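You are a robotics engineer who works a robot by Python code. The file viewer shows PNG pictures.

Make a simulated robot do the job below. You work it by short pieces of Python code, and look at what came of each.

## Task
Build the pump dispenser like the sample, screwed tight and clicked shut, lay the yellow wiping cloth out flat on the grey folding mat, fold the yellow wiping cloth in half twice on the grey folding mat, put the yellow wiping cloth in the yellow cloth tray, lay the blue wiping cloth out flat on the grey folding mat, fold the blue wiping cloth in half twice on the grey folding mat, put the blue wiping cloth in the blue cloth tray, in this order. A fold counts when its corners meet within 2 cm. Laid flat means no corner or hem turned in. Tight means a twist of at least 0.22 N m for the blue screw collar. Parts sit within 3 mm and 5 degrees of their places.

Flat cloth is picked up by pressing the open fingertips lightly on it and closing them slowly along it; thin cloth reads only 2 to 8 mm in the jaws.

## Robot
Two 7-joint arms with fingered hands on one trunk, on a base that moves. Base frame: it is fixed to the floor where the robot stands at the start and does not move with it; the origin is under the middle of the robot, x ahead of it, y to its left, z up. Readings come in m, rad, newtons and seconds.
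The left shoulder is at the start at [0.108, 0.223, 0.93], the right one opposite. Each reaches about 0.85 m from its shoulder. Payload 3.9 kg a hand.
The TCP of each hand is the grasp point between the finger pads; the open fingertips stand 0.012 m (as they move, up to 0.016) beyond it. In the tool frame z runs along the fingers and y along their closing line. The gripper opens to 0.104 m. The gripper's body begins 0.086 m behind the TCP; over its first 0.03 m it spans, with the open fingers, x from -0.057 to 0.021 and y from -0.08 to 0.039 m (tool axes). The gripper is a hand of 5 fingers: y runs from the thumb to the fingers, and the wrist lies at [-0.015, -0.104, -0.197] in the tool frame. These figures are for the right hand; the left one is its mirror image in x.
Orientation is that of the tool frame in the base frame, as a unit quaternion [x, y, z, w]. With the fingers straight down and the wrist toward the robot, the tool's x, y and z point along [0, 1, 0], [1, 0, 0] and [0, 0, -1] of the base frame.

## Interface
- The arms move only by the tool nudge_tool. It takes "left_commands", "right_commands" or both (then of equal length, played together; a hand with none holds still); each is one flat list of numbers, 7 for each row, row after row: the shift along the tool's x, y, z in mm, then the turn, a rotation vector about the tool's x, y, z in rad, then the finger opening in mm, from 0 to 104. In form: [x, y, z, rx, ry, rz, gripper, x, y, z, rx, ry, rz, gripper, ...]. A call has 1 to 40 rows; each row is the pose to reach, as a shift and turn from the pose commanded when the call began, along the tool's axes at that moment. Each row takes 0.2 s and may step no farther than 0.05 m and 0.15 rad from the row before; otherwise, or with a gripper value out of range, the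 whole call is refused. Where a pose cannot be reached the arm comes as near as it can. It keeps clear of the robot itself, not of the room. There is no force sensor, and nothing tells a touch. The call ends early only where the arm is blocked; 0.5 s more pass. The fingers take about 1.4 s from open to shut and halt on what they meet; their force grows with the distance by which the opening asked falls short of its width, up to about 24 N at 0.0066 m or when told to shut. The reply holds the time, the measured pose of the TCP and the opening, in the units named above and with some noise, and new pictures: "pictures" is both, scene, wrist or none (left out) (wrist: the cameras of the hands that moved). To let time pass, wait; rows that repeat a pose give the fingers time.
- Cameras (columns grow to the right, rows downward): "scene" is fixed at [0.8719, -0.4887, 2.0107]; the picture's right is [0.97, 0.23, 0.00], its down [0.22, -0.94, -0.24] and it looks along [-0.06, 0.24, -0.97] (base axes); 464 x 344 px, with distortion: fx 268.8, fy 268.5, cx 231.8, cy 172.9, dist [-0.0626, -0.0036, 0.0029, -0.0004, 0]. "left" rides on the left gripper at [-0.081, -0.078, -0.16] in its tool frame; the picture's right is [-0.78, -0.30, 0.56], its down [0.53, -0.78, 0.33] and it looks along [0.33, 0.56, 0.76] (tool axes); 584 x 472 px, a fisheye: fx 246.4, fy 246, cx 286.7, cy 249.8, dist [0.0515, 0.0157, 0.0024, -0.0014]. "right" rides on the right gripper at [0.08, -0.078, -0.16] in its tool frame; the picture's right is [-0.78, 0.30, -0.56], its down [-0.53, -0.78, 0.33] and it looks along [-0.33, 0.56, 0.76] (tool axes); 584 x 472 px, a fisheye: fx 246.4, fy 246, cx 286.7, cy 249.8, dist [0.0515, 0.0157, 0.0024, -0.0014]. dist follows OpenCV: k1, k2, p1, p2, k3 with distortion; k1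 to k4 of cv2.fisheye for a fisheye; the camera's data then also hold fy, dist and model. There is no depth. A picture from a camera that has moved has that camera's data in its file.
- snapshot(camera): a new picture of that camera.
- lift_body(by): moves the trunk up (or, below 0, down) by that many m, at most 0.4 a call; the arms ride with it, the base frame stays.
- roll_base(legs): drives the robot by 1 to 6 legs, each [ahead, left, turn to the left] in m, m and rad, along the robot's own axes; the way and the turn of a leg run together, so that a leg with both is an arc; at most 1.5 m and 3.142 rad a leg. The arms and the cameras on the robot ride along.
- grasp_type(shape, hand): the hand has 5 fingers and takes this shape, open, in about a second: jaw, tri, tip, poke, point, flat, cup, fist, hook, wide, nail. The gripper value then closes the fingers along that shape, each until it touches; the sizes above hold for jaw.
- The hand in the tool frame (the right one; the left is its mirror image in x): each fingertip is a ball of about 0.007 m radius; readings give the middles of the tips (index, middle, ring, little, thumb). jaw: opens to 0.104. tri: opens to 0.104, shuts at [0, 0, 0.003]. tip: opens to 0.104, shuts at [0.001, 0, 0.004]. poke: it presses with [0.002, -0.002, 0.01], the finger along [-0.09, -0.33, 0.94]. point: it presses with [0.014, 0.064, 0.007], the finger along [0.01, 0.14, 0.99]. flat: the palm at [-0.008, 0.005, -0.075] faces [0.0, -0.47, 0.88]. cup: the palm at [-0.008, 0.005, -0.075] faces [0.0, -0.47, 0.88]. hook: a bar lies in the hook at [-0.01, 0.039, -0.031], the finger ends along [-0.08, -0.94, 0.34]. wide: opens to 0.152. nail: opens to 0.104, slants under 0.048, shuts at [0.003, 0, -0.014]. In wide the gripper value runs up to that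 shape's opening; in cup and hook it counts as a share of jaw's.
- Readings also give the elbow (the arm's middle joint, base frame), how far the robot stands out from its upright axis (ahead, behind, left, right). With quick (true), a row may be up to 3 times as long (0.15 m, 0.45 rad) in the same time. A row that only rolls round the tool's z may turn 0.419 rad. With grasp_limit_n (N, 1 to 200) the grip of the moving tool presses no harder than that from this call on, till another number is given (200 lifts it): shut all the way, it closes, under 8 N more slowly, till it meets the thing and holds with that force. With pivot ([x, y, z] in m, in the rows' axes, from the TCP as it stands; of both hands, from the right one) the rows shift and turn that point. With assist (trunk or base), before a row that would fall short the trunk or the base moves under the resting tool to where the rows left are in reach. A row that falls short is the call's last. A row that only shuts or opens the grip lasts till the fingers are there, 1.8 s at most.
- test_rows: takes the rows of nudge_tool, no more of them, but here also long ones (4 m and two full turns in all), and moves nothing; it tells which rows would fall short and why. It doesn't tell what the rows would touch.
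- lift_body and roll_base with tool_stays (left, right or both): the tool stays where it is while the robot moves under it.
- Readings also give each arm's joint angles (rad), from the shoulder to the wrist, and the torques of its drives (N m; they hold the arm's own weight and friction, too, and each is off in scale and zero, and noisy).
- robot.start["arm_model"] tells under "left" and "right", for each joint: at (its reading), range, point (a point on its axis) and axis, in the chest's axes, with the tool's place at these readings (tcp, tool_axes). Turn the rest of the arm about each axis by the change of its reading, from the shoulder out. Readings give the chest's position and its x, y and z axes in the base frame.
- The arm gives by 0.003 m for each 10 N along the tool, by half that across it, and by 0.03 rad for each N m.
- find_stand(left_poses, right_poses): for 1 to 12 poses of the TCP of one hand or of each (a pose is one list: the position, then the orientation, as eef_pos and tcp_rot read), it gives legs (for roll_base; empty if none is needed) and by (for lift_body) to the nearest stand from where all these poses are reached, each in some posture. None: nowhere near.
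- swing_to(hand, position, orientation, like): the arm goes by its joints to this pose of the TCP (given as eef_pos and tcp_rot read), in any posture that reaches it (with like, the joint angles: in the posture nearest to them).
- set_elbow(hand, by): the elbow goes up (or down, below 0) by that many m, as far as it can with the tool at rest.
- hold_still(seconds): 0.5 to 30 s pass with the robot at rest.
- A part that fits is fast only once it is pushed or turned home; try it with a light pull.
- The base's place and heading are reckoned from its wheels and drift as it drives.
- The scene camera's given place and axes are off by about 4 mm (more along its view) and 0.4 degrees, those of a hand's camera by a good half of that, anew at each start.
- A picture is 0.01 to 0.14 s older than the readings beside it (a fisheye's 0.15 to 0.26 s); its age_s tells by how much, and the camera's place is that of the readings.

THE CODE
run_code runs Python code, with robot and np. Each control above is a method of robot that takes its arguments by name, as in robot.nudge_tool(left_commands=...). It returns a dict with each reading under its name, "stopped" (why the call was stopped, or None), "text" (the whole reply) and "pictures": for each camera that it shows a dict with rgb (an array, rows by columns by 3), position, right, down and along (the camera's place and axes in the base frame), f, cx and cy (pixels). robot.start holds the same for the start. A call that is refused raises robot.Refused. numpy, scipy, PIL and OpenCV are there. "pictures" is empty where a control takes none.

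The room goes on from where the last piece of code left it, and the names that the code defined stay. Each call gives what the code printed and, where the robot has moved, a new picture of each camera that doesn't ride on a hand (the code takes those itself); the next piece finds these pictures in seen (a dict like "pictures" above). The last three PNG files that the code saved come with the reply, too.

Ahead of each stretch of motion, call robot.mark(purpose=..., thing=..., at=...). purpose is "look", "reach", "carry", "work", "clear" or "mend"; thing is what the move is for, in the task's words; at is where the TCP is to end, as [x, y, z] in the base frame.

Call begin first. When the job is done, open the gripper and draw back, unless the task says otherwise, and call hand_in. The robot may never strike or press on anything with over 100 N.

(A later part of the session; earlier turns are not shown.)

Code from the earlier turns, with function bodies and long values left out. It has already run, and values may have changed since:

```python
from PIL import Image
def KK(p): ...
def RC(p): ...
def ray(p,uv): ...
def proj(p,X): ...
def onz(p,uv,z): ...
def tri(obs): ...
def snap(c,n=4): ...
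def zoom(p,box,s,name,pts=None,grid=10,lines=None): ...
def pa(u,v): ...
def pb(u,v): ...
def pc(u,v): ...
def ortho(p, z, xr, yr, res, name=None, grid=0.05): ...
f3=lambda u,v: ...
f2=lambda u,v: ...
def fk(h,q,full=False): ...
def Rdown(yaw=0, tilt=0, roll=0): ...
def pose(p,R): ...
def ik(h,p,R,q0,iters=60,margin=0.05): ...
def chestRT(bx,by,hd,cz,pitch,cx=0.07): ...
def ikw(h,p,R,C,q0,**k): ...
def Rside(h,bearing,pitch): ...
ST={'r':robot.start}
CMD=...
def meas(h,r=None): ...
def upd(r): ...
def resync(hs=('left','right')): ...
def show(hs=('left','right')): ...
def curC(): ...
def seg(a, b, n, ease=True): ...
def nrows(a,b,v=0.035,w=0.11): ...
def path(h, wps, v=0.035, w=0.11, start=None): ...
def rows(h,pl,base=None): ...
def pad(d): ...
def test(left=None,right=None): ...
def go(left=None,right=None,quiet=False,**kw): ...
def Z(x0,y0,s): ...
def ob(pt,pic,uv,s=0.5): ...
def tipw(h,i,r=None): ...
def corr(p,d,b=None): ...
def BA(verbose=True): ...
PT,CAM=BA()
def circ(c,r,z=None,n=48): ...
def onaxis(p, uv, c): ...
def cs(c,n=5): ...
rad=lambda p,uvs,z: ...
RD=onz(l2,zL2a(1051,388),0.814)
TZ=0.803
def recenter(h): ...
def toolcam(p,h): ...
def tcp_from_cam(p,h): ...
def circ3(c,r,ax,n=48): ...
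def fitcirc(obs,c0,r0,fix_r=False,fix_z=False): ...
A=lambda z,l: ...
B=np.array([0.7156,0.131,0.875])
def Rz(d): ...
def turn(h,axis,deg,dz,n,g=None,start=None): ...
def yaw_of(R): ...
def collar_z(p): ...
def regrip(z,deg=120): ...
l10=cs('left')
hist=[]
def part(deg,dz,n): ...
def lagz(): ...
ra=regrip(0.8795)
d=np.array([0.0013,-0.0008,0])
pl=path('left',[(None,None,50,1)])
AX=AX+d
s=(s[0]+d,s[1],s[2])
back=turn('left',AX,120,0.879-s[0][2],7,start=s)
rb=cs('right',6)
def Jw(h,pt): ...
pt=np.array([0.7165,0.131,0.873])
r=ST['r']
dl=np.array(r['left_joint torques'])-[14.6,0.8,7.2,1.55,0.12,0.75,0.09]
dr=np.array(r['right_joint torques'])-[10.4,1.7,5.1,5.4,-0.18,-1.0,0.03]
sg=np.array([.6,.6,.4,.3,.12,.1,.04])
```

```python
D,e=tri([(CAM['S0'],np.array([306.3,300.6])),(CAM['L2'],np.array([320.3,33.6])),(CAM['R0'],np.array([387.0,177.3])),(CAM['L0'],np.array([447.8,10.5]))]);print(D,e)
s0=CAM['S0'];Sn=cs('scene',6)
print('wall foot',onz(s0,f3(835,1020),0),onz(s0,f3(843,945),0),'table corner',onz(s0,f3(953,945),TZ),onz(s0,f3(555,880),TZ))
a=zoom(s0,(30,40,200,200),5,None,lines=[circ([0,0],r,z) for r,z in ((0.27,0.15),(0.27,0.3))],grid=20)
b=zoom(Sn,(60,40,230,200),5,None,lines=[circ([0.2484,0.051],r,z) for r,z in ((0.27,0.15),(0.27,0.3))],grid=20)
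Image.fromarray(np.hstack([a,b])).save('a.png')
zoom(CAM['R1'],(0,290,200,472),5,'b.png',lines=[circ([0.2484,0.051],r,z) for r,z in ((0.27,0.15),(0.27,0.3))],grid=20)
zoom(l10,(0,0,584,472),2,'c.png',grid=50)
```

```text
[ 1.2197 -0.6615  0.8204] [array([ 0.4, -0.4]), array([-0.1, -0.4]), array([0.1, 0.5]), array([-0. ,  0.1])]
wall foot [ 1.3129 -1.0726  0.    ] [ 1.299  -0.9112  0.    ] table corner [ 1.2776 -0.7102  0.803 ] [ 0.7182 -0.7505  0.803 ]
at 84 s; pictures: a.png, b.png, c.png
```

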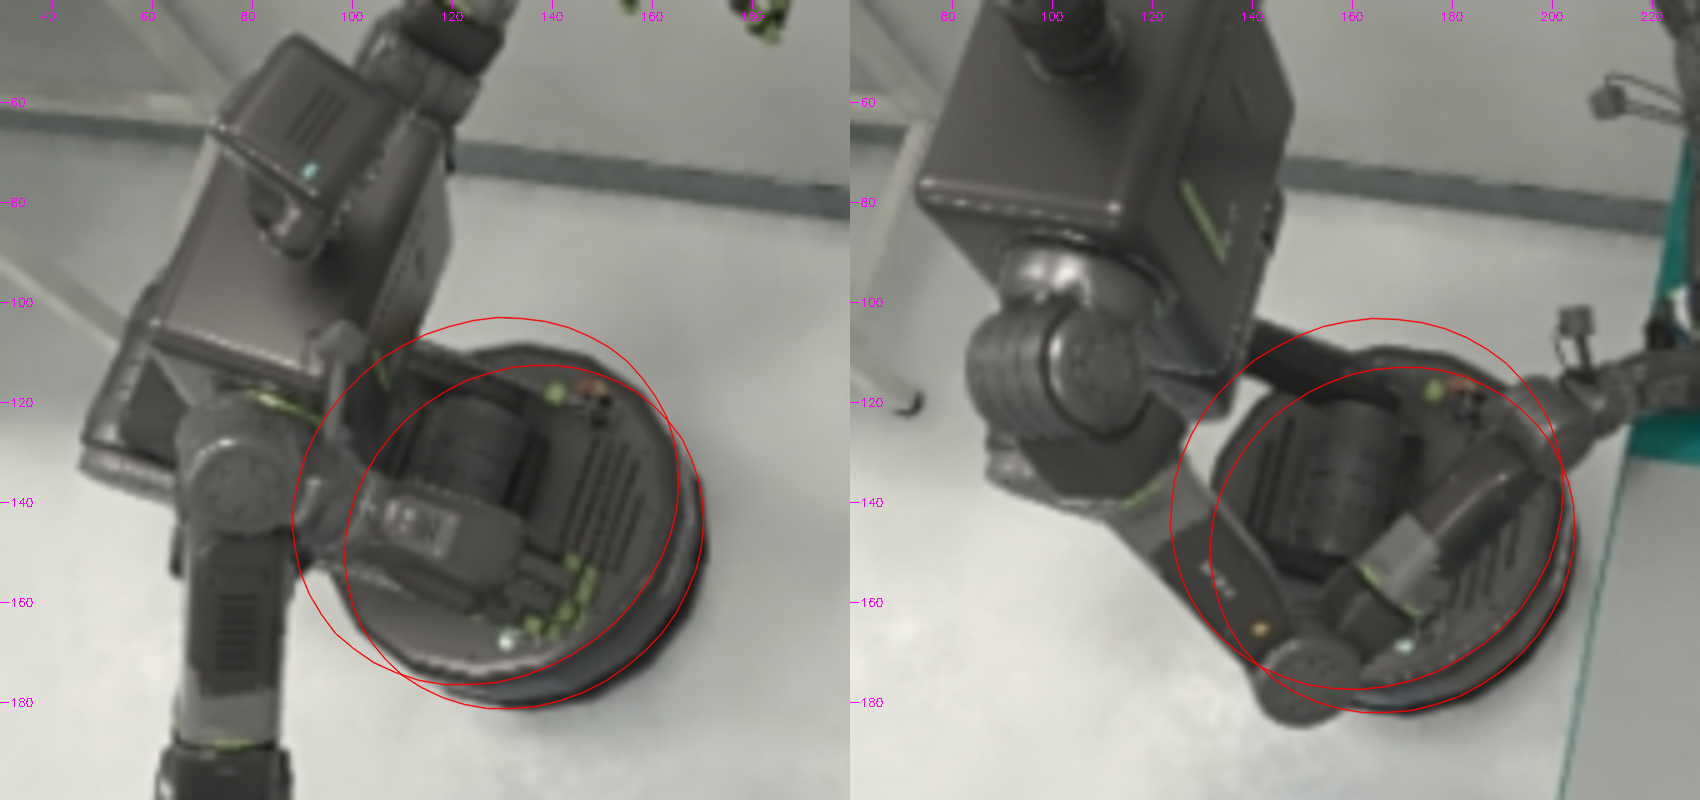

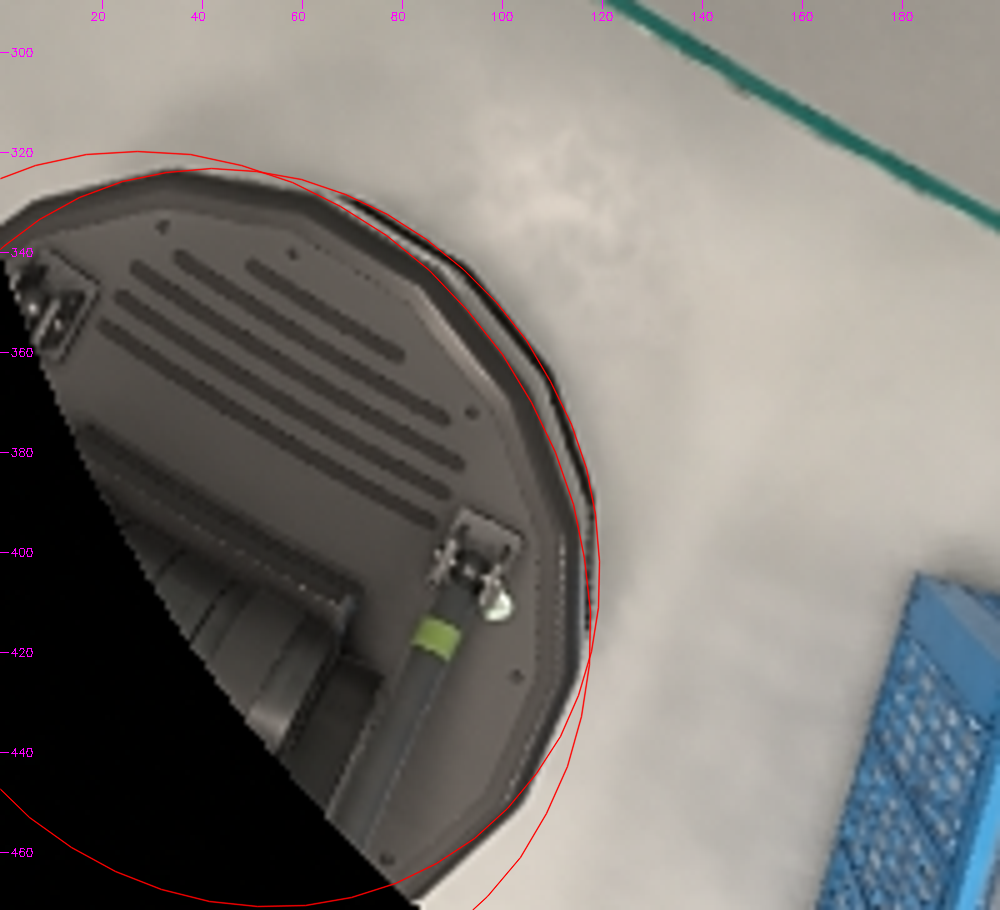

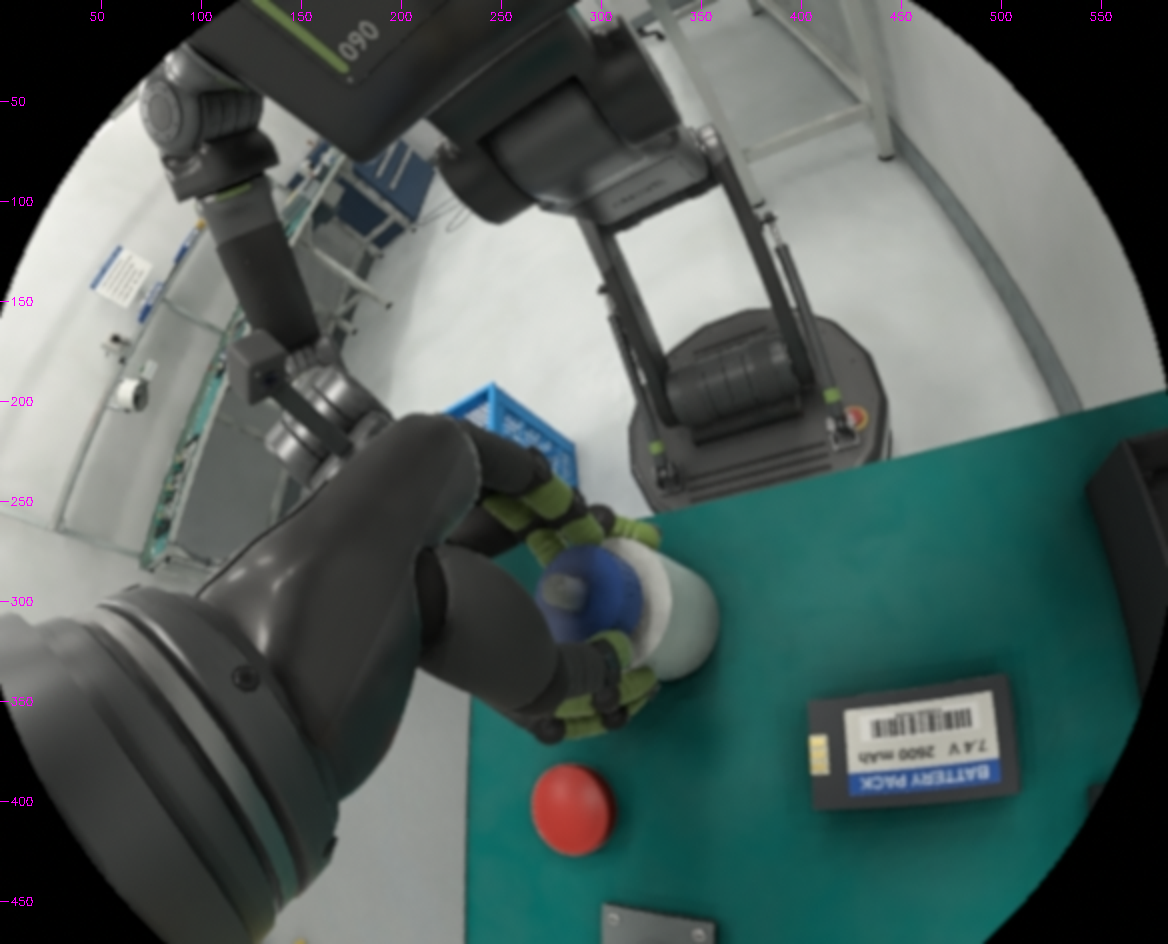

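```python
zs_=Z(60,40,5);b0=np.array([0.2484,0.051,0])
for a,b in (((360,160),(378,372)),((428,120),(380,418)),((345,68),(375,260))):
    X,e=tri([(l10,f2(*a)),(Sn,zs_(*b))]);print(Rz(-4.64)@(X-b0),e)
print('crate',tri([(s0,f3(322,640)),(l10,f2(492,385))]))
for hd in (4.5,15,25):
  for bx,by in ((0.45,-0.10),(0.50,-0.10),(0.54,-0.10)):
    C=chestRT(bx,by,hd,1.139,4,cx=-0.008);s=[]
    for yw in (-10,-25,-40):
        q,e,el=ikw('right',[D[0],D[1],0.822],Rdown(yw),C,[1.3,0.4,-1.3,1.0,-1.5,1,-1.5]);s.append((round(e*1e3),round(q[3],2)))
    print(hd,bx,by,s)
print(robot.find_stand(right_poses=[pose([D[0],D[1],z],Rdown(-25)) for z in (0.822,0.88)])['text'])
```

```text
[ 0.0822 -0.1335  0.9739] [array([-0.4,  2.5]), array([-0.6, -1. ])]
[ 0.045  -0.1154  0.9278] [array([-6.2, 23.3]), array([ -4.3, -10.2])]
[ 0.0898 -0.068   1.0418] [array([-0.1,  0.6]), array([-0.1, -0.3])]
crate (array([ 0.0663, -0.5136,  0.3559]), [array([-0.1, -0.1]), array([-0. ,  0.1])])
4.5 0.45 -0.1 [(96, np.float64(0.48)), (125, np.float64(0.08)), (102, np.float64(0.48))]
4.5 0.5 -0.1 [(73, np.float64(0.61)), (29, np.float64(0.29)), (49, np.float64(0.08))]
4.5 0.54 -0.1 [(51, np.float64(0.73)), (2, np.float64(0.41)), (0, np.float64(0.41))]
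15 0.45 -0.1 [(79, np.float64(0.58)), (111, np.float64(0.48)), (63, np.float64(0.48))]
15 0.5 -0.1 [(52, np.float64(0.74)), (9, np.float64(0.42)), (0, np.float64(0.18))]
15 0.54 -0.1 [(28, np.float64(0.89)), (0, np.float64(0.75)), (0, np.float64(0.79))]
25 0.45 -0.1 [(62, np.float64(0.69)), (27, np.float64(0.38)), (33, np.float64(0.08))]
25 0.5 -0.1 [(39, np.float64(0.86)), (0, np.float64(0.58)), (0, np.float64(0.64))]
25 0.54 -0.1 [(26, np.float64(1.0)), (0, np.float64(0.91)), (0, np.float64(0.95))]
legs: [[0.3, -0.225, 0.0], [0.0, 0.0, 0.262]]
by: -0.1
at 84 s; pictures: scene
```

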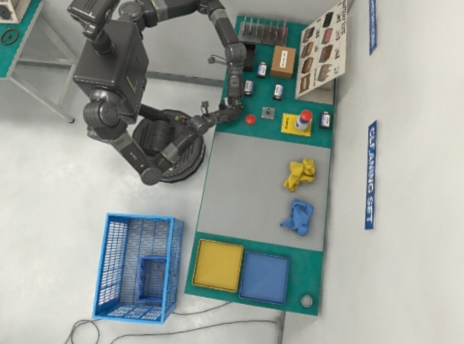

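```python
robot.mark(purpose='clear',thing='pump dispenser',at=[0.66,0.22,1.02])
go(path('left',[(None,None,52,1)]),quiet=True)
pL=CMD['left'][0].copy();pR,RR,_=CMD['right']
go(left=path('left',[(pL+[0,0,0.05],None,56,2)]),right=path('right',[(None,None,88,2)]),quiet=True,grasp_limit_n=10)
pl=path('left',[([0.69,0.18,0.99],Rdown(-62),80,3),([0.66,0.22,1.02],Rdown(-45),90,3)])
pr=path('right',[(pR-0.012*RR[:,2],None,92,1),(pR-0.09*RR[:,2],None,92,3),([0.70,-0.36,0.98],Rdown(-35),70,14)])
test(pl,pr)
r=go(pl,pr)
lb=cs('left');zoom(lb,(0,0,584,472),2,'a.png',grid=50,lines=[circ(B,.03,.8617)])
```

```text
every row is in reach
left fingertips at the last pose, as now bent (base frame): [[0.679, 0.189, 1.015], [0.692, 0.202, 1.015], [0.673, 0.243, 1.075], [0.68, 0.251, 1.081], [0.635, 0.245, 1.016]]
right fingertips at the last pose, as now bent (base frame): [[0.738, -0.379, 0.978], [0.73, -0.394, 0.978], [0.722, -0.407, 0.982], [0.711, -0.418, 0.995], [0.663, -0.334, 0.979]]
left [0.6573 0.2205 1.0202] err mm [-2.7  0.5  0.2] rot [-0.002 -0.001 -0.003] w 0.0903 q [ 1.78  1.01 -1.46  2.12  1.58 -1.1   0.29] tau [11.31, -0.16, 6.93, -0.29, -0.16, 0.87, 0.13] elb [0.4277, 0.5552, 1.1663]
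right [ 0.699  -0.3597  0.9813] err mm [-1.   0.3  1.3] rot [ 0.004 -0.003 -0.001] w 0.0702 q [ 0.86  1.46 -0.59  2.13 -2.15  1.59 -1.89] tau [7.99, 9.37, 7.29, 0.17, -0.75, -0.33, 0.02] elb [0.368, -0.4887, 1.1165]
t 91.4 base [0.2484, 0.051, 0.081] chest [0.2423, 0.0476, 1.139]
at 91 s; pictures: scene, a.png
```

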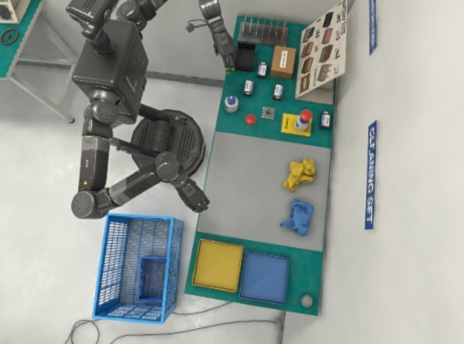

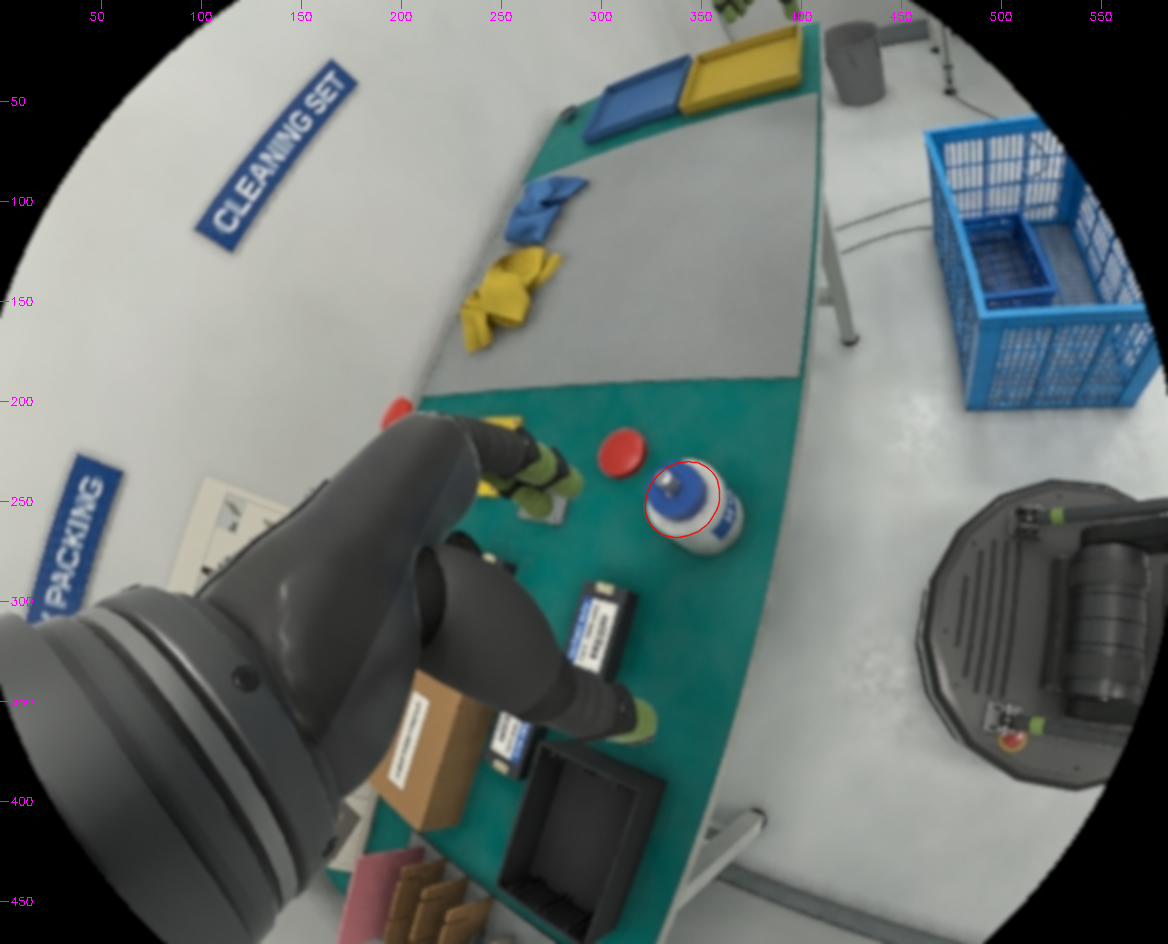

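```python
def drive(x,y,hd,**kw):
    bx,by,bh=ST['r']['robot x, y, heading'];hd=np.radians(hd);m=(bh+hd)/2;d=np.array([x-bx,y-by]);t=hd-bh
    k=1 if abs(t)<1e-4 else (t/2)/np.sin(t/2)
    leg=[float(k*(np.cos(m)*d[0]+np.sin(m)*d[1])),float(k*(-np.sin(m)*d[0]+np.cos(m)*d[1])),float(t)]
    r=upd(robot.roll_base(legs=[leg],**kw));resync();show();return r
robot.mark(purpose='reach',thing='dish of the pump dispenser',at=[float(D[0]),float(D[1]),0.823])
upd(robot.grasp_type(shape='tri',hand='right'));CMD['right'][2]=104
r=drive(0.55,-0.11,15)
pr=path('right',[([D[0]-0.006,D[1]+0.004,0.885],Rdown(-35),68,8)])
t=test(right=pr+path('right',[([D[0],D[1],0.822],None,66)],start=pr[-1]))
```

```text
left [0.92   0.1307 1.0201] err mm [0. 0. 0.] rot [0. 0. 0.] w 0.0903 q [ 1.78  1.01 -1.46  2.12  1.58 -1.1   0.29] tau [11.68, -0.63, 6.8, -0.14, -0.19, 0.82, 0.12] elb [0.6387, 0.42, 1.1693]
right [ 1.0643 -0.4339  0.9822] err mm [0. 0. 0.] rot [0. 0. 0.] w 0.1026 q [ 0.86  1.45 -0.59  2.13 -2.16  1.6  -1.89] tau [7.84, 9.02, 7.19, 0.41, -0.61, -0.16, 0.12] elb [0.7594, -0.6194, 1.1126]
t 95.1 base [0.5487, -0.1081, 0.256] chest [0.5404, -0.1123, 1.1395]
every row is in reach
right fingertips at the last pose, as now bent (base frame): [[1.272, -0.687, 0.82], [1.262, -0.701, 0.819], [1.199, -0.677, 0.877], [1.191, -0.685, 0.884], [1.17, -0.626, 0.82]]
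at 95 s; pictures: scene
```

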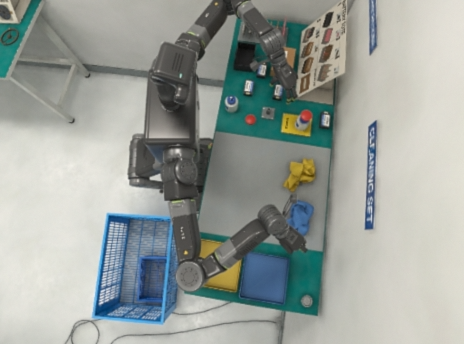

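```python
r11=cs('right')
pr=path('right',[([1.15,-0.56,0.93],Rdown(-38),68,4),([D[0]-0.012,D[1]+0.006,0.875],Rdown(-48),66,4)])
t=test(right=pr+path('right',[([D[0],D[1],0.822],None,66)],start=pr[-1]))
if 'every row' in t: r=go(right=pr)
r12=cs('right')
u,v=proj(r11,D)[0].round().astype(int);print(u-40,v-40)
zoom(r11,(u-40,v-40,u+40,v+40),10,'a.png',lines=[circ(D,.023)])
zoom(r12,(190,220,350,370),7,'b.png',lines=[circ(D,.023)])
```

```text
every row is in reach
right fingertips at the last pose, as now bent (base frame): [[1.265, -0.698, 0.82], [1.252, -0.71, 0.819], [1.195, -0.672, 0.877], [1.186, -0.678, 0.884], [1.179, -0.616, 0.82]]
right [ 1.2088 -0.6544  0.8753] err mm [1.1 1.1 0.3] rot [-0.001  0.002  0.002] w 0.0672 q [ 0.94  1.16 -0.67  1.05 -2.43  1.23 -2.22] tau [11.42, 11.17, 6.09, 2.73, -0.53, -0.43, 0.12] elb [0.8269, -0.5712, 1.0568]
t 97.5 base [0.5487, -0.1081, 0.256] chest [0.5405, -0.1125, 1.1395]
291 200
at 98 s; pictures: scene, a.png, b.png
```

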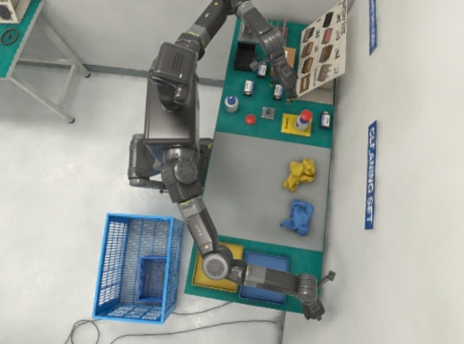

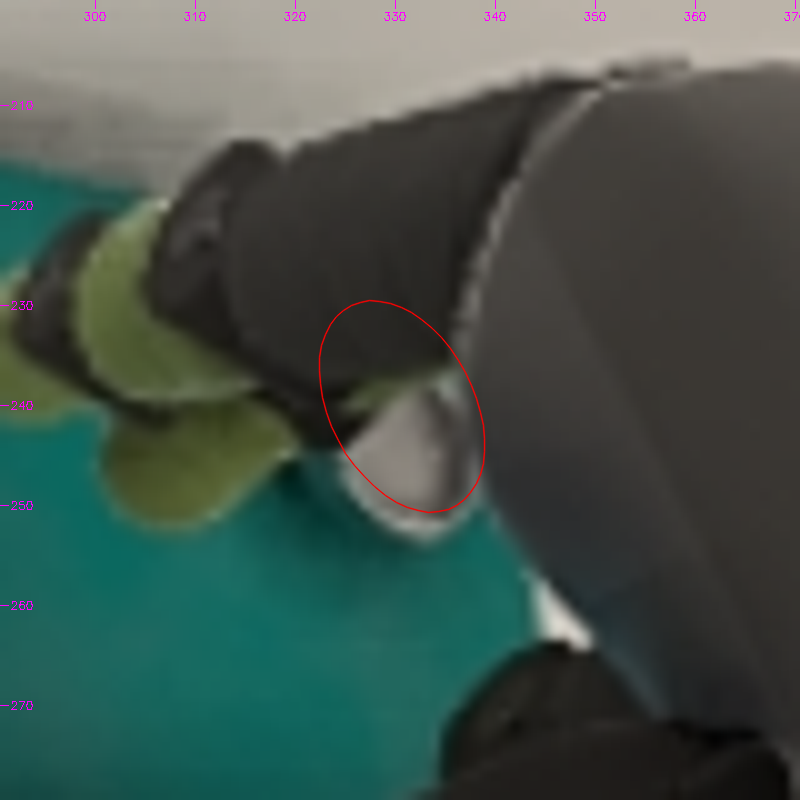

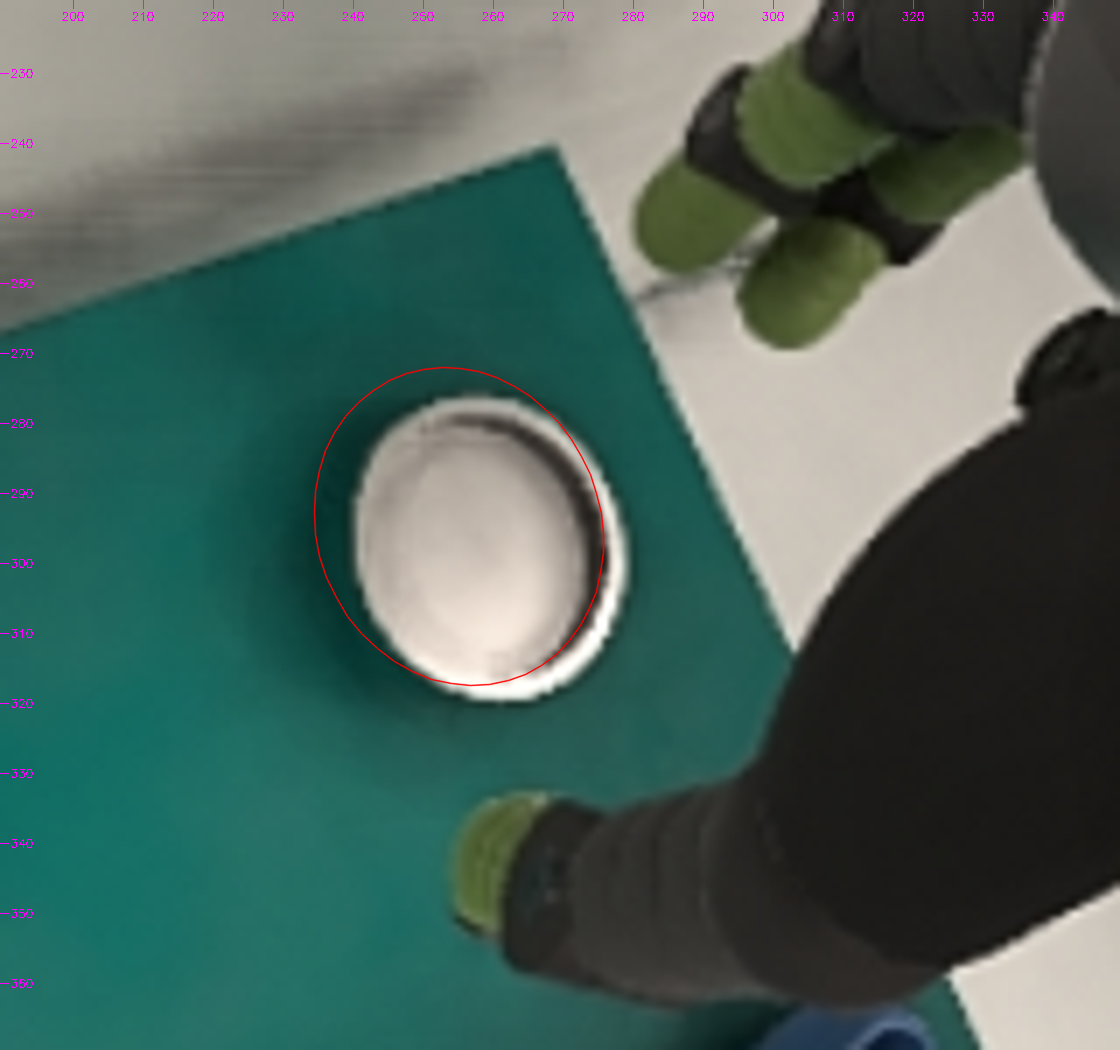

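```python
za=Z(291,200,10);zb=Z(190,220,7)
f=fitcirc([(r11,A(za,[(338,455),(375,515),(425,545),(465,520)])),(r12,A(zb,[(354,530),(385,435),(470,396),(570,440),(628,560),(595,665),(505,702),(400,660)]))],[1.214,-0.663,0.82],0.0215);print(f)
for z in (0.816,0.82,0.824): print(fitcirc([(r12,A(zb,[(354,530),(385,435),(470,396),(570,440),(628,560),(595,665),(505,702),(400,660)]))],[1.214,-0.663,z],0.0215,fix_z=True))
print('corner',onz(r12,zb(556,146),TZ))
f2_=fitcirc([(r12,A(zb,[(405,530),(430,450),(480,432),(560,480),(588,560),(565,635),(500,660),(435,620)]))],[1.214,-0.663,0.815],0.0215,fix_z=True);print(f2_)
```

```text
(array([ 1.2148, -0.6671,  0.8159,  0.0227]), np.float64(0.42))
(array([ 1.2147, -0.6672,  0.816 ,  0.0228]), np.float64(0.31))
(array([ 1.2148, -0.6649,  0.82  ,  0.0224]), np.float64(0.31))
(array([ 1.2148, -0.6626,  0.824 ,  0.022 ]), np.float64(0.31))
corner [ 1.2738 -0.7147  0.803 ]
(array([ 1.215 , -0.6685,  0.815 ,  0.0163]), np.float64(0.69))
at 98 s; pictures: none, as the robot has not moved
```

```python
off=(meas('right')[0]+tcp_from_cam(r12,'right')[0])/2-CMD['right'][0];print(off);CMD['right'][0]=CMD['right'][0]+off
r=go(right=path('right',[([1.2148,-0.666,0.845],None,62,3),([1.2148,-0.666,0.8195],None,60,3)]))
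r13=cs('right')
zoom(r13,(220,240,340,360),8,'a.png',lines=[circ([1.2148,-0.666,0.818],.0226)],pts=[tipw('right',i) for i in (0,1,4)])
```

```text
[ 0.0016  0.0012 -0.    ]
right [ 1.2124 -0.6652  0.8196] err mm [-2.4  0.8  0.1] rot [ 0.     0.    -0.001] w 0.0612 q [ 0.89  1.1  -0.7   0.92 -2.43  1.09 -2.22] tau [11.64, 11.4, 5.73, 2.99, -0.5, -0.44, 0.12] elb [0.8291, -0.5584, 1.0395]
t 99.2 base [0.5488, -0.1081, 0.256] chest [0.5405, -0.1125, 1.1395]
at 99 s; pictures: scene, a.png
```

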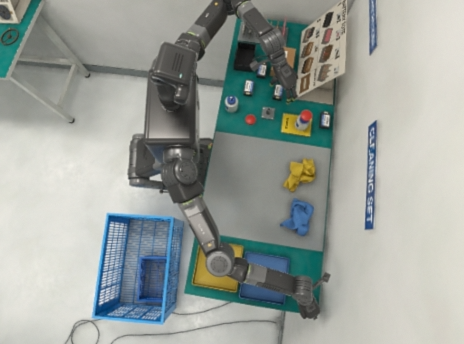

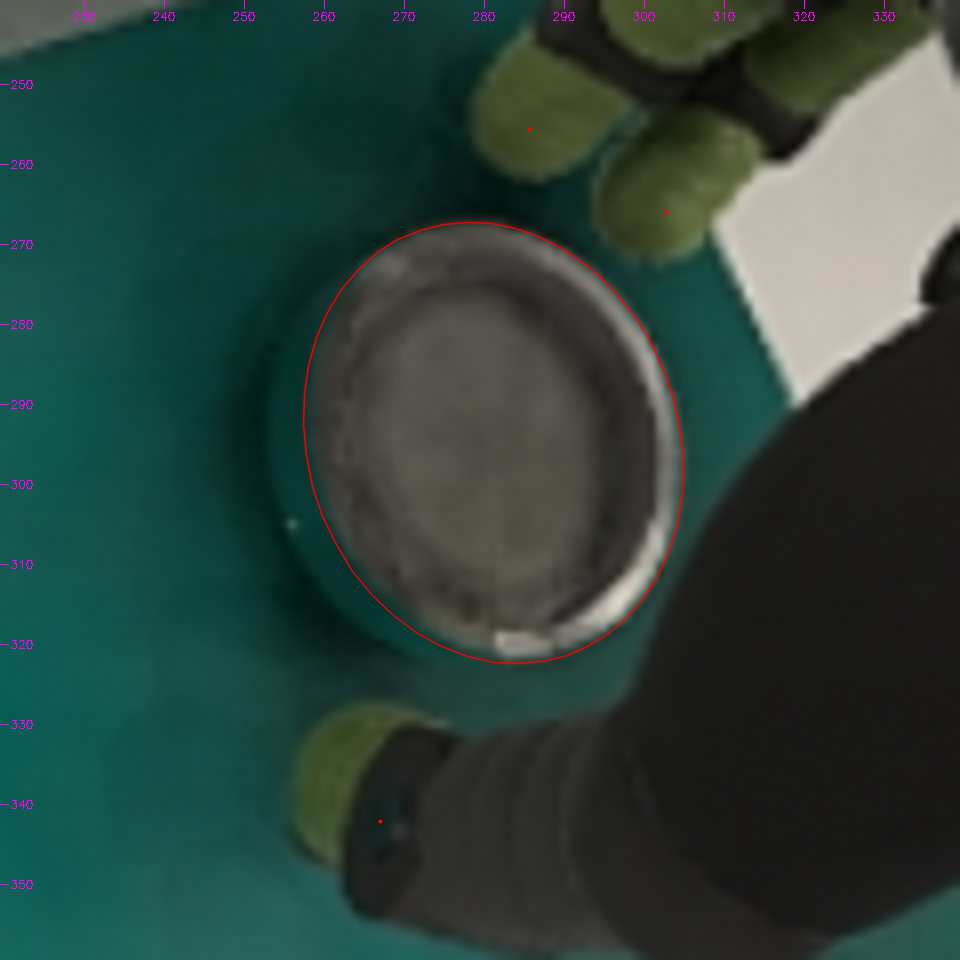

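```python
zc=Z(220,240,8)
f=fitcirc([(r11,A(za,[(425,545),(465,520)])),(r12,A(zb,[(470,396),(570,440),(628,560),(595,665),(505,702)])),(r13,A(zc,[(470,226),(570,268),(650,370),(680,490),(640,605),(520,657)]))],[1.214,-0.663,0.82],0.0215);print(f)
f2_=fitcirc([(r11,A(za,[(338,455),(375,515)])),(r12,A(zb,[(354,530),(385,435),(400,660)])),(r13,A(zc,[(308,420),(335,310),(390,250),(335,530),(410,618)]))],[1.214,-0.663,0.82],0.0215);print(f2_)
im=zoom(r13,(250,260,315,330),14,None).astype(float);Image.fromarray(np.clip(im*2.2,0,255).astype(np.uint8)).save('a.png')
print(tcp_from_cam(r13,'right')[0],meas('right')[0])
```

```text
(array([ 1.2145, -0.6673,  0.8155,  0.0225]), np.float64(0.55))
(array([ 1.2148, -0.6677,  0.8156,  0.0225]), np.float64(0.37))
[ 1.2129 -0.6657  0.8196] [ 1.2124 -0.6652  0.8196]
at 99 s; pictures: a.png
```

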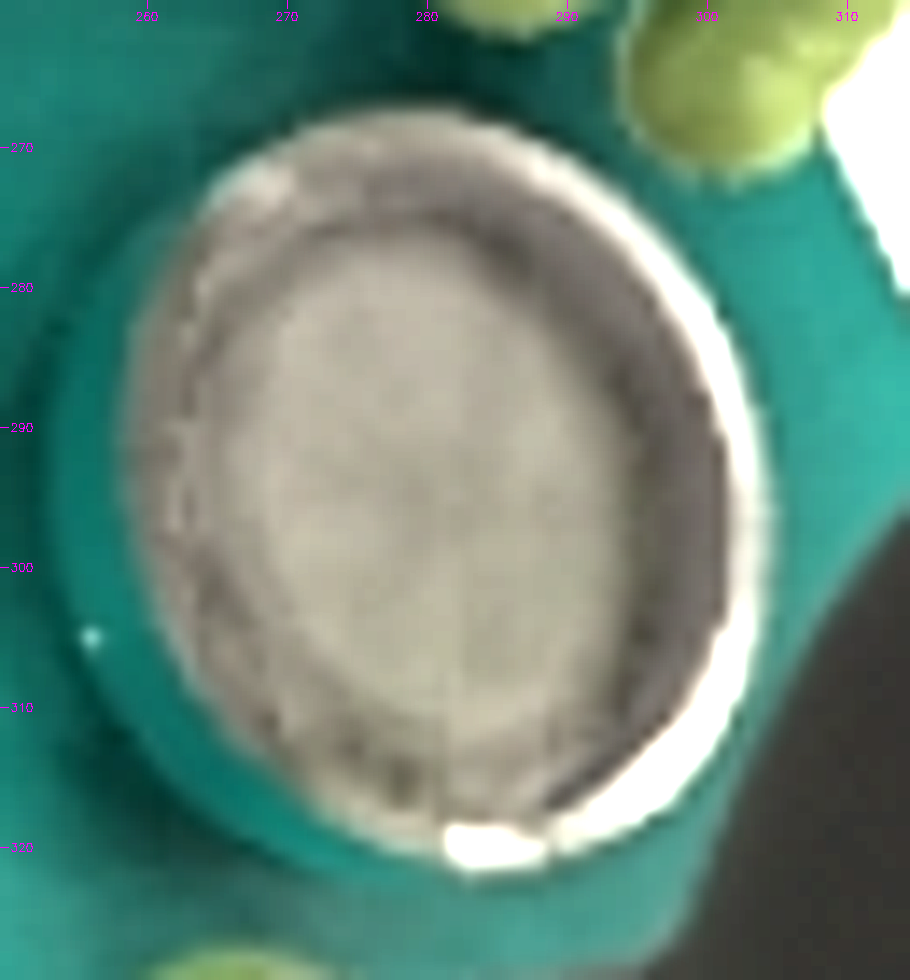

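```python
p0=CMD['right'][0].copy()
r=go(right=path('right',[(p0+[0.0014,-0.001,-0.002],None,54,1),(None,None,0,1)]),grasp_limit_n=14);print(r['right_fingertips'])
if 0.036<r['right_width']<0.048:
    robot.mark(purpose='carry',thing='dish of the pump dispenser',at=[float(B[0]),float(B[1]),0.905])
    p0=CMD['right'][0].copy()
    r=go(right=path('right',[(p0+[-0.002,0,0.04],None,0,3),([1.16,-0.58,0.92],Rdown(-25),0,4),([1.06,-0.33,0.97],Rdown(30),0,9)]));print(r['right_fingertips'])
r14=cs('right')
im=zoom(r14,(240,250,325,340),11,None).astype(float);Image.fromarray(np.clip(im*1.5,0,255).astype(np.uint8)).save('a.png')
zoom(r14,(0,0,584,472),2,'b.png',grid=50)
```

```text
right [ 1.2148 -0.6662  0.8185] err mm [-1.4  0.8  1. ] rot [-0.002 -0.001  0.002] w 0.036 q [ 0.9   1.09 -0.7   0.91 -2.43  1.08 -2.23] tau [11.97, 11.53, 5.9, 2.52, -0.45, -0.44, 0.1] elb [0.8329, -0.5612, 1.04]
t 100.9 base [0.5488, -0.1081, 0.256] chest [0.5405, -0.1125, 1.1395]
[[0.0083, 0.024, 0.0041], [-0.0095, 0.0234, 0.0034], [-0.0242, -0.0067, -0.0569], [-0.0358, -0.0085, -0.0642], [0.0006, -0.0277, 0.0031]]
at 101 s; pictures: scene, a.png, b.png
```

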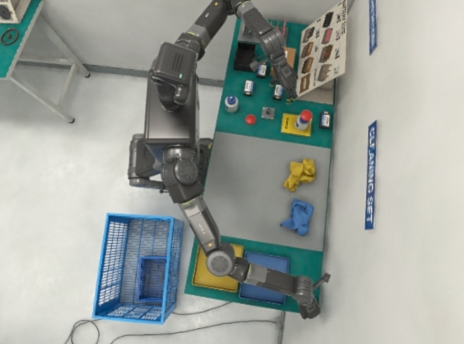

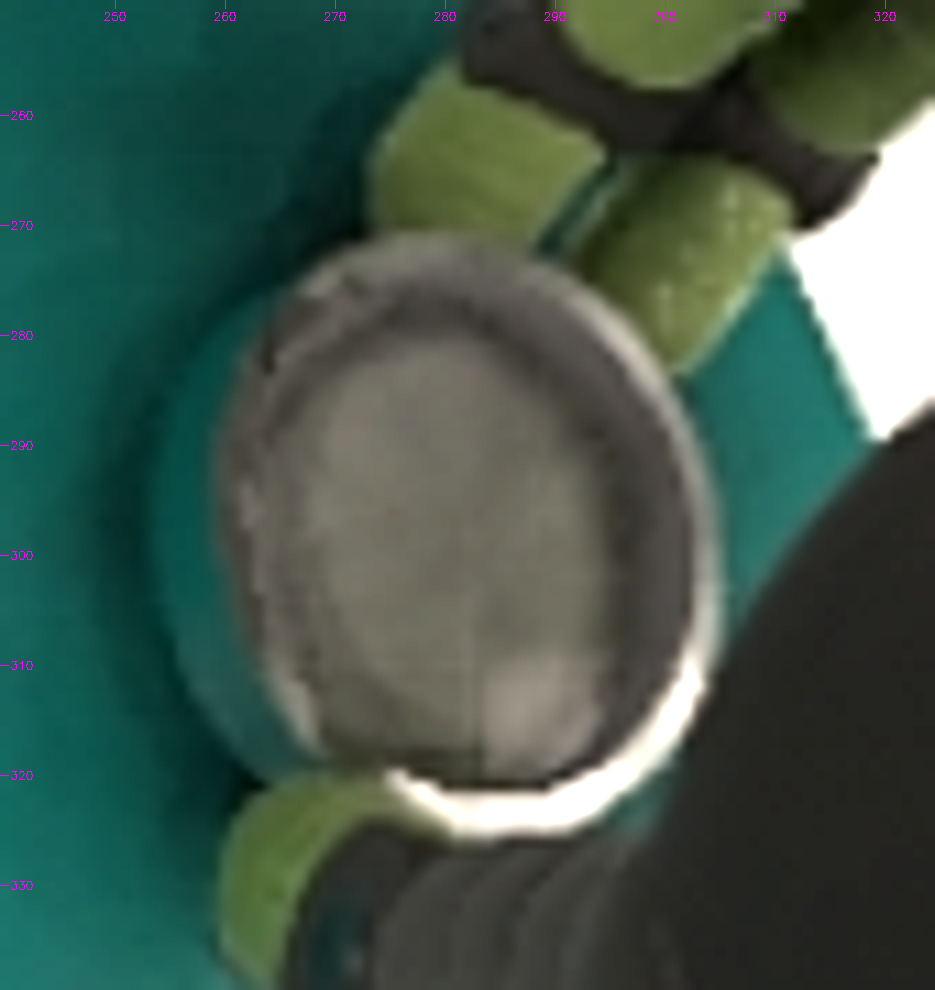

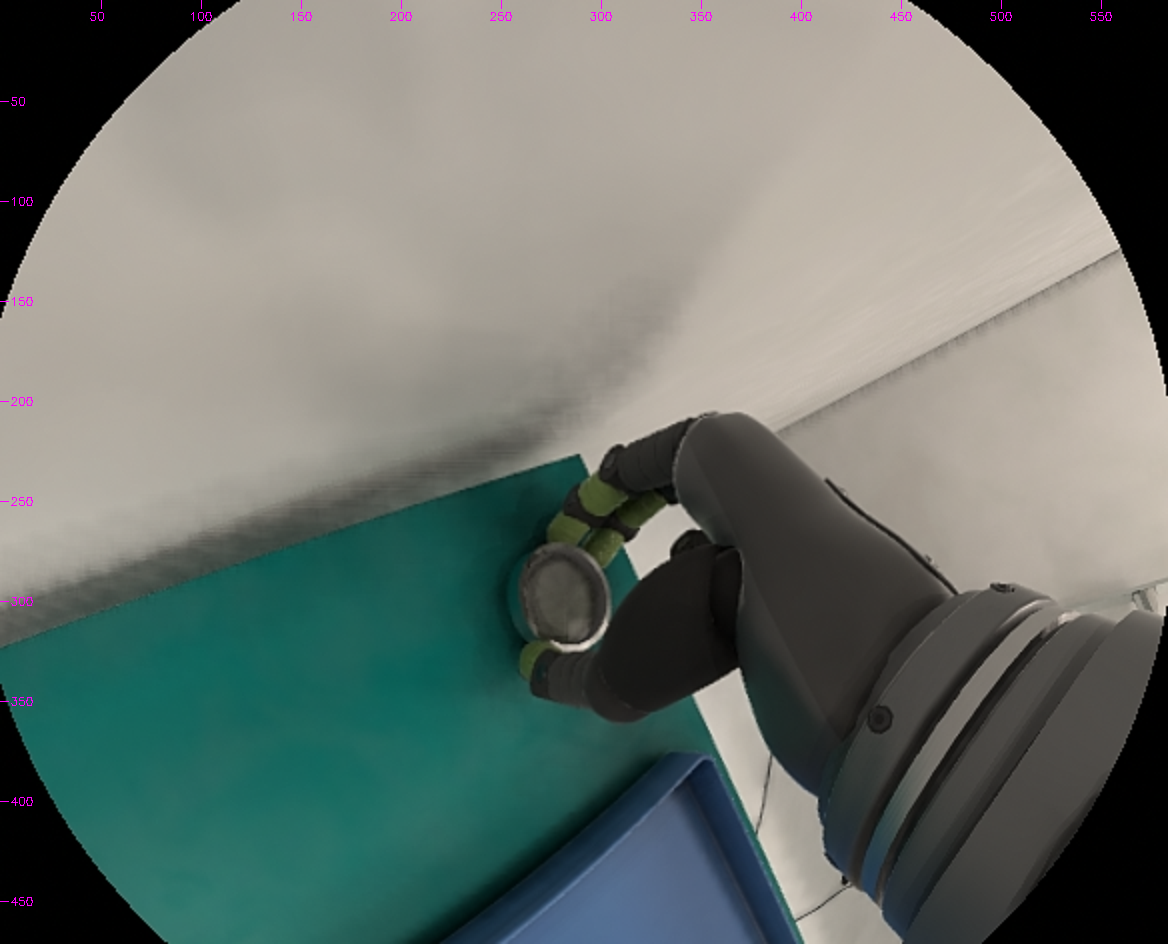

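```python
robot.mark(purpose='carry',thing='dish of the pump dispenser',at=[float(B[0]),float(B[1]),0.905])
p0=CMD['right'][0].copy()
pr=path('right',[(p0+[-0.002,0,0.04],None,0,3),([1.15,-0.56,0.92],Rdown(-22),0,4),([1.0,-0.14,0.98],Rdown(50),0,15)])
t=test(right=pr)
r=go(right=pr);print(r['right_fingertips'])
r14=cs('right');l14=cs('left')
im=zoom(r14,(240,250,325,340),11,None).astype(float);Image.fromarray(np.clip(im*1.5,0,255).astype(np.uint8)).save('a.png')
u,v=proj(l14,meas('right')[0])[0].round().astype(int);print(u-50,v-50)
zoom(l14,(u-50,v-50,u+50,v+50),9,'b.png')
```

```text
every row is in reach
right fingertips at the last pose, as now bent (base frame): [[1.006, -0.116, 0.976], [1.02, -0.127, 0.976], [1.011, -0.161, 1.037], [1.019, -0.169, 1.044], [0.979, -0.161, 0.977]]
right [ 0.9966 -0.1407  0.9804] err mm [-3.4 -0.7  0.4] rot [-0.    -0.006  0.   ] w 0.0345 q [ 1.1   0.84 -0.77  2.21 -1.99  1.52 -2.64] tau [12.05, 4.02, 6.58, 1.36, -0.37, -0.78, 0.15] elb [0.8894, -0.4955, 1.0327]
t 106.5 base [0.5488, -0.1081, 0.256] chest [0.5416, -0.1116, 1.1397]
[[0.0083, 0.024, 0.0041], [-0.009, 0.0237, 0.0037], [-0.025, -0.0034, -0.066], [-0.0373, -0.0061, -0.0707], [-0.0004, -0.0272, 0.0025]]
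312 40
at 107 s; pictures: scene, a.png, b.png
```

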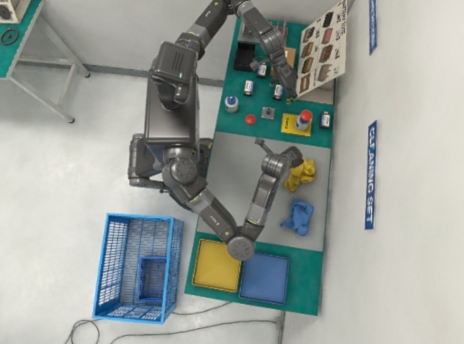

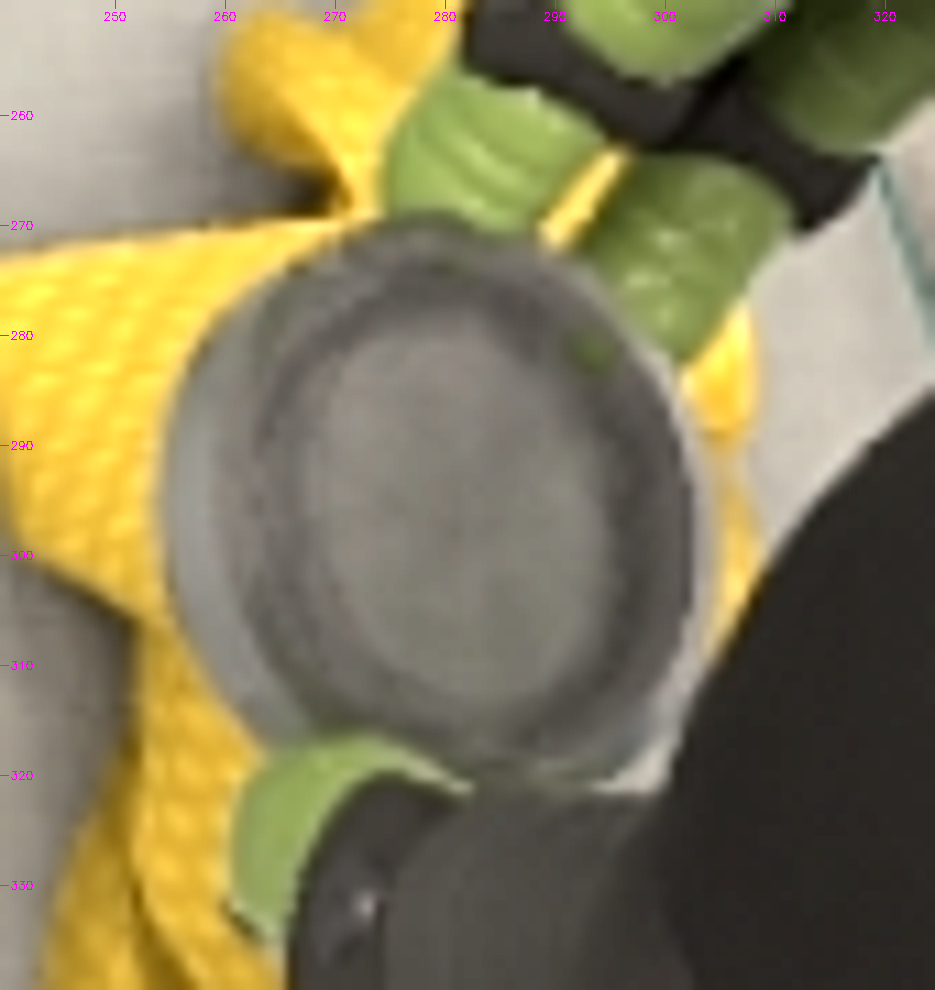

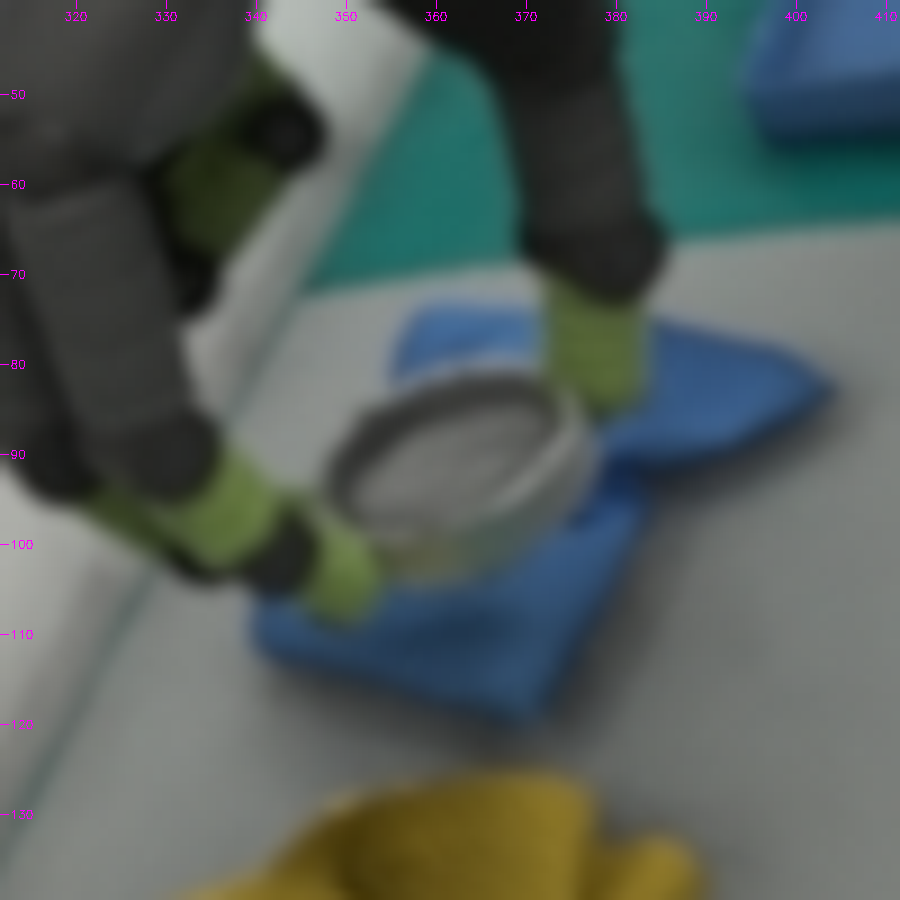

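```python
r=drive(0.28,0.05,4.5)
upd(robot.grasp_type(shape='jaw',hand='left'));CMD['left'][2]=104
l15=cs('left');r15=cs('right')
for p,n in ((l15,'a.png'),(r15,'b.png')):
    u,v=proj(p,B-[0,0,0.02])[0].round().astype(int);print(u-60,v-60)
    zoom(p,(u-60,v-60,u+60,v+60),8,n,lines=[circ(B,.03,.8617),circ(B,.021,.88),circ(B,.0058,.899),circ(RD,.025,.808)])
```

```text
left [0.69   0.2254 1.0192] err mm [0. 0. 0.] rot [0. 0. 0.] w 0.0903 q [ 1.78  1.01 -1.46  2.12  1.58 -1.1   0.29] tau [11.27, -0.74, 6.81, -0.81, -0.24, 0.95, 0.09] elb [0.4622, 0.5572, 1.1699]
right [ 0.7185 -0.0585  0.9812] err mm [0. 0. 0.] rot [0. 0. 0.] w 0.034 q [ 1.1   0.84 -0.77  2.21 -1.99  1.52 -2.64] tau [12.86, 3.6, 6.7, 0.82, -0.38, -0.73, 0.06] elb [0.5512, -0.387, 1.0311]
t 109.1 base [0.2801, 0.0463, 0.087] chest [0.2736, 0.0529, 1.1392]
301 190
116 120
at 110 s; pictures: scene, a.png, b.png
```

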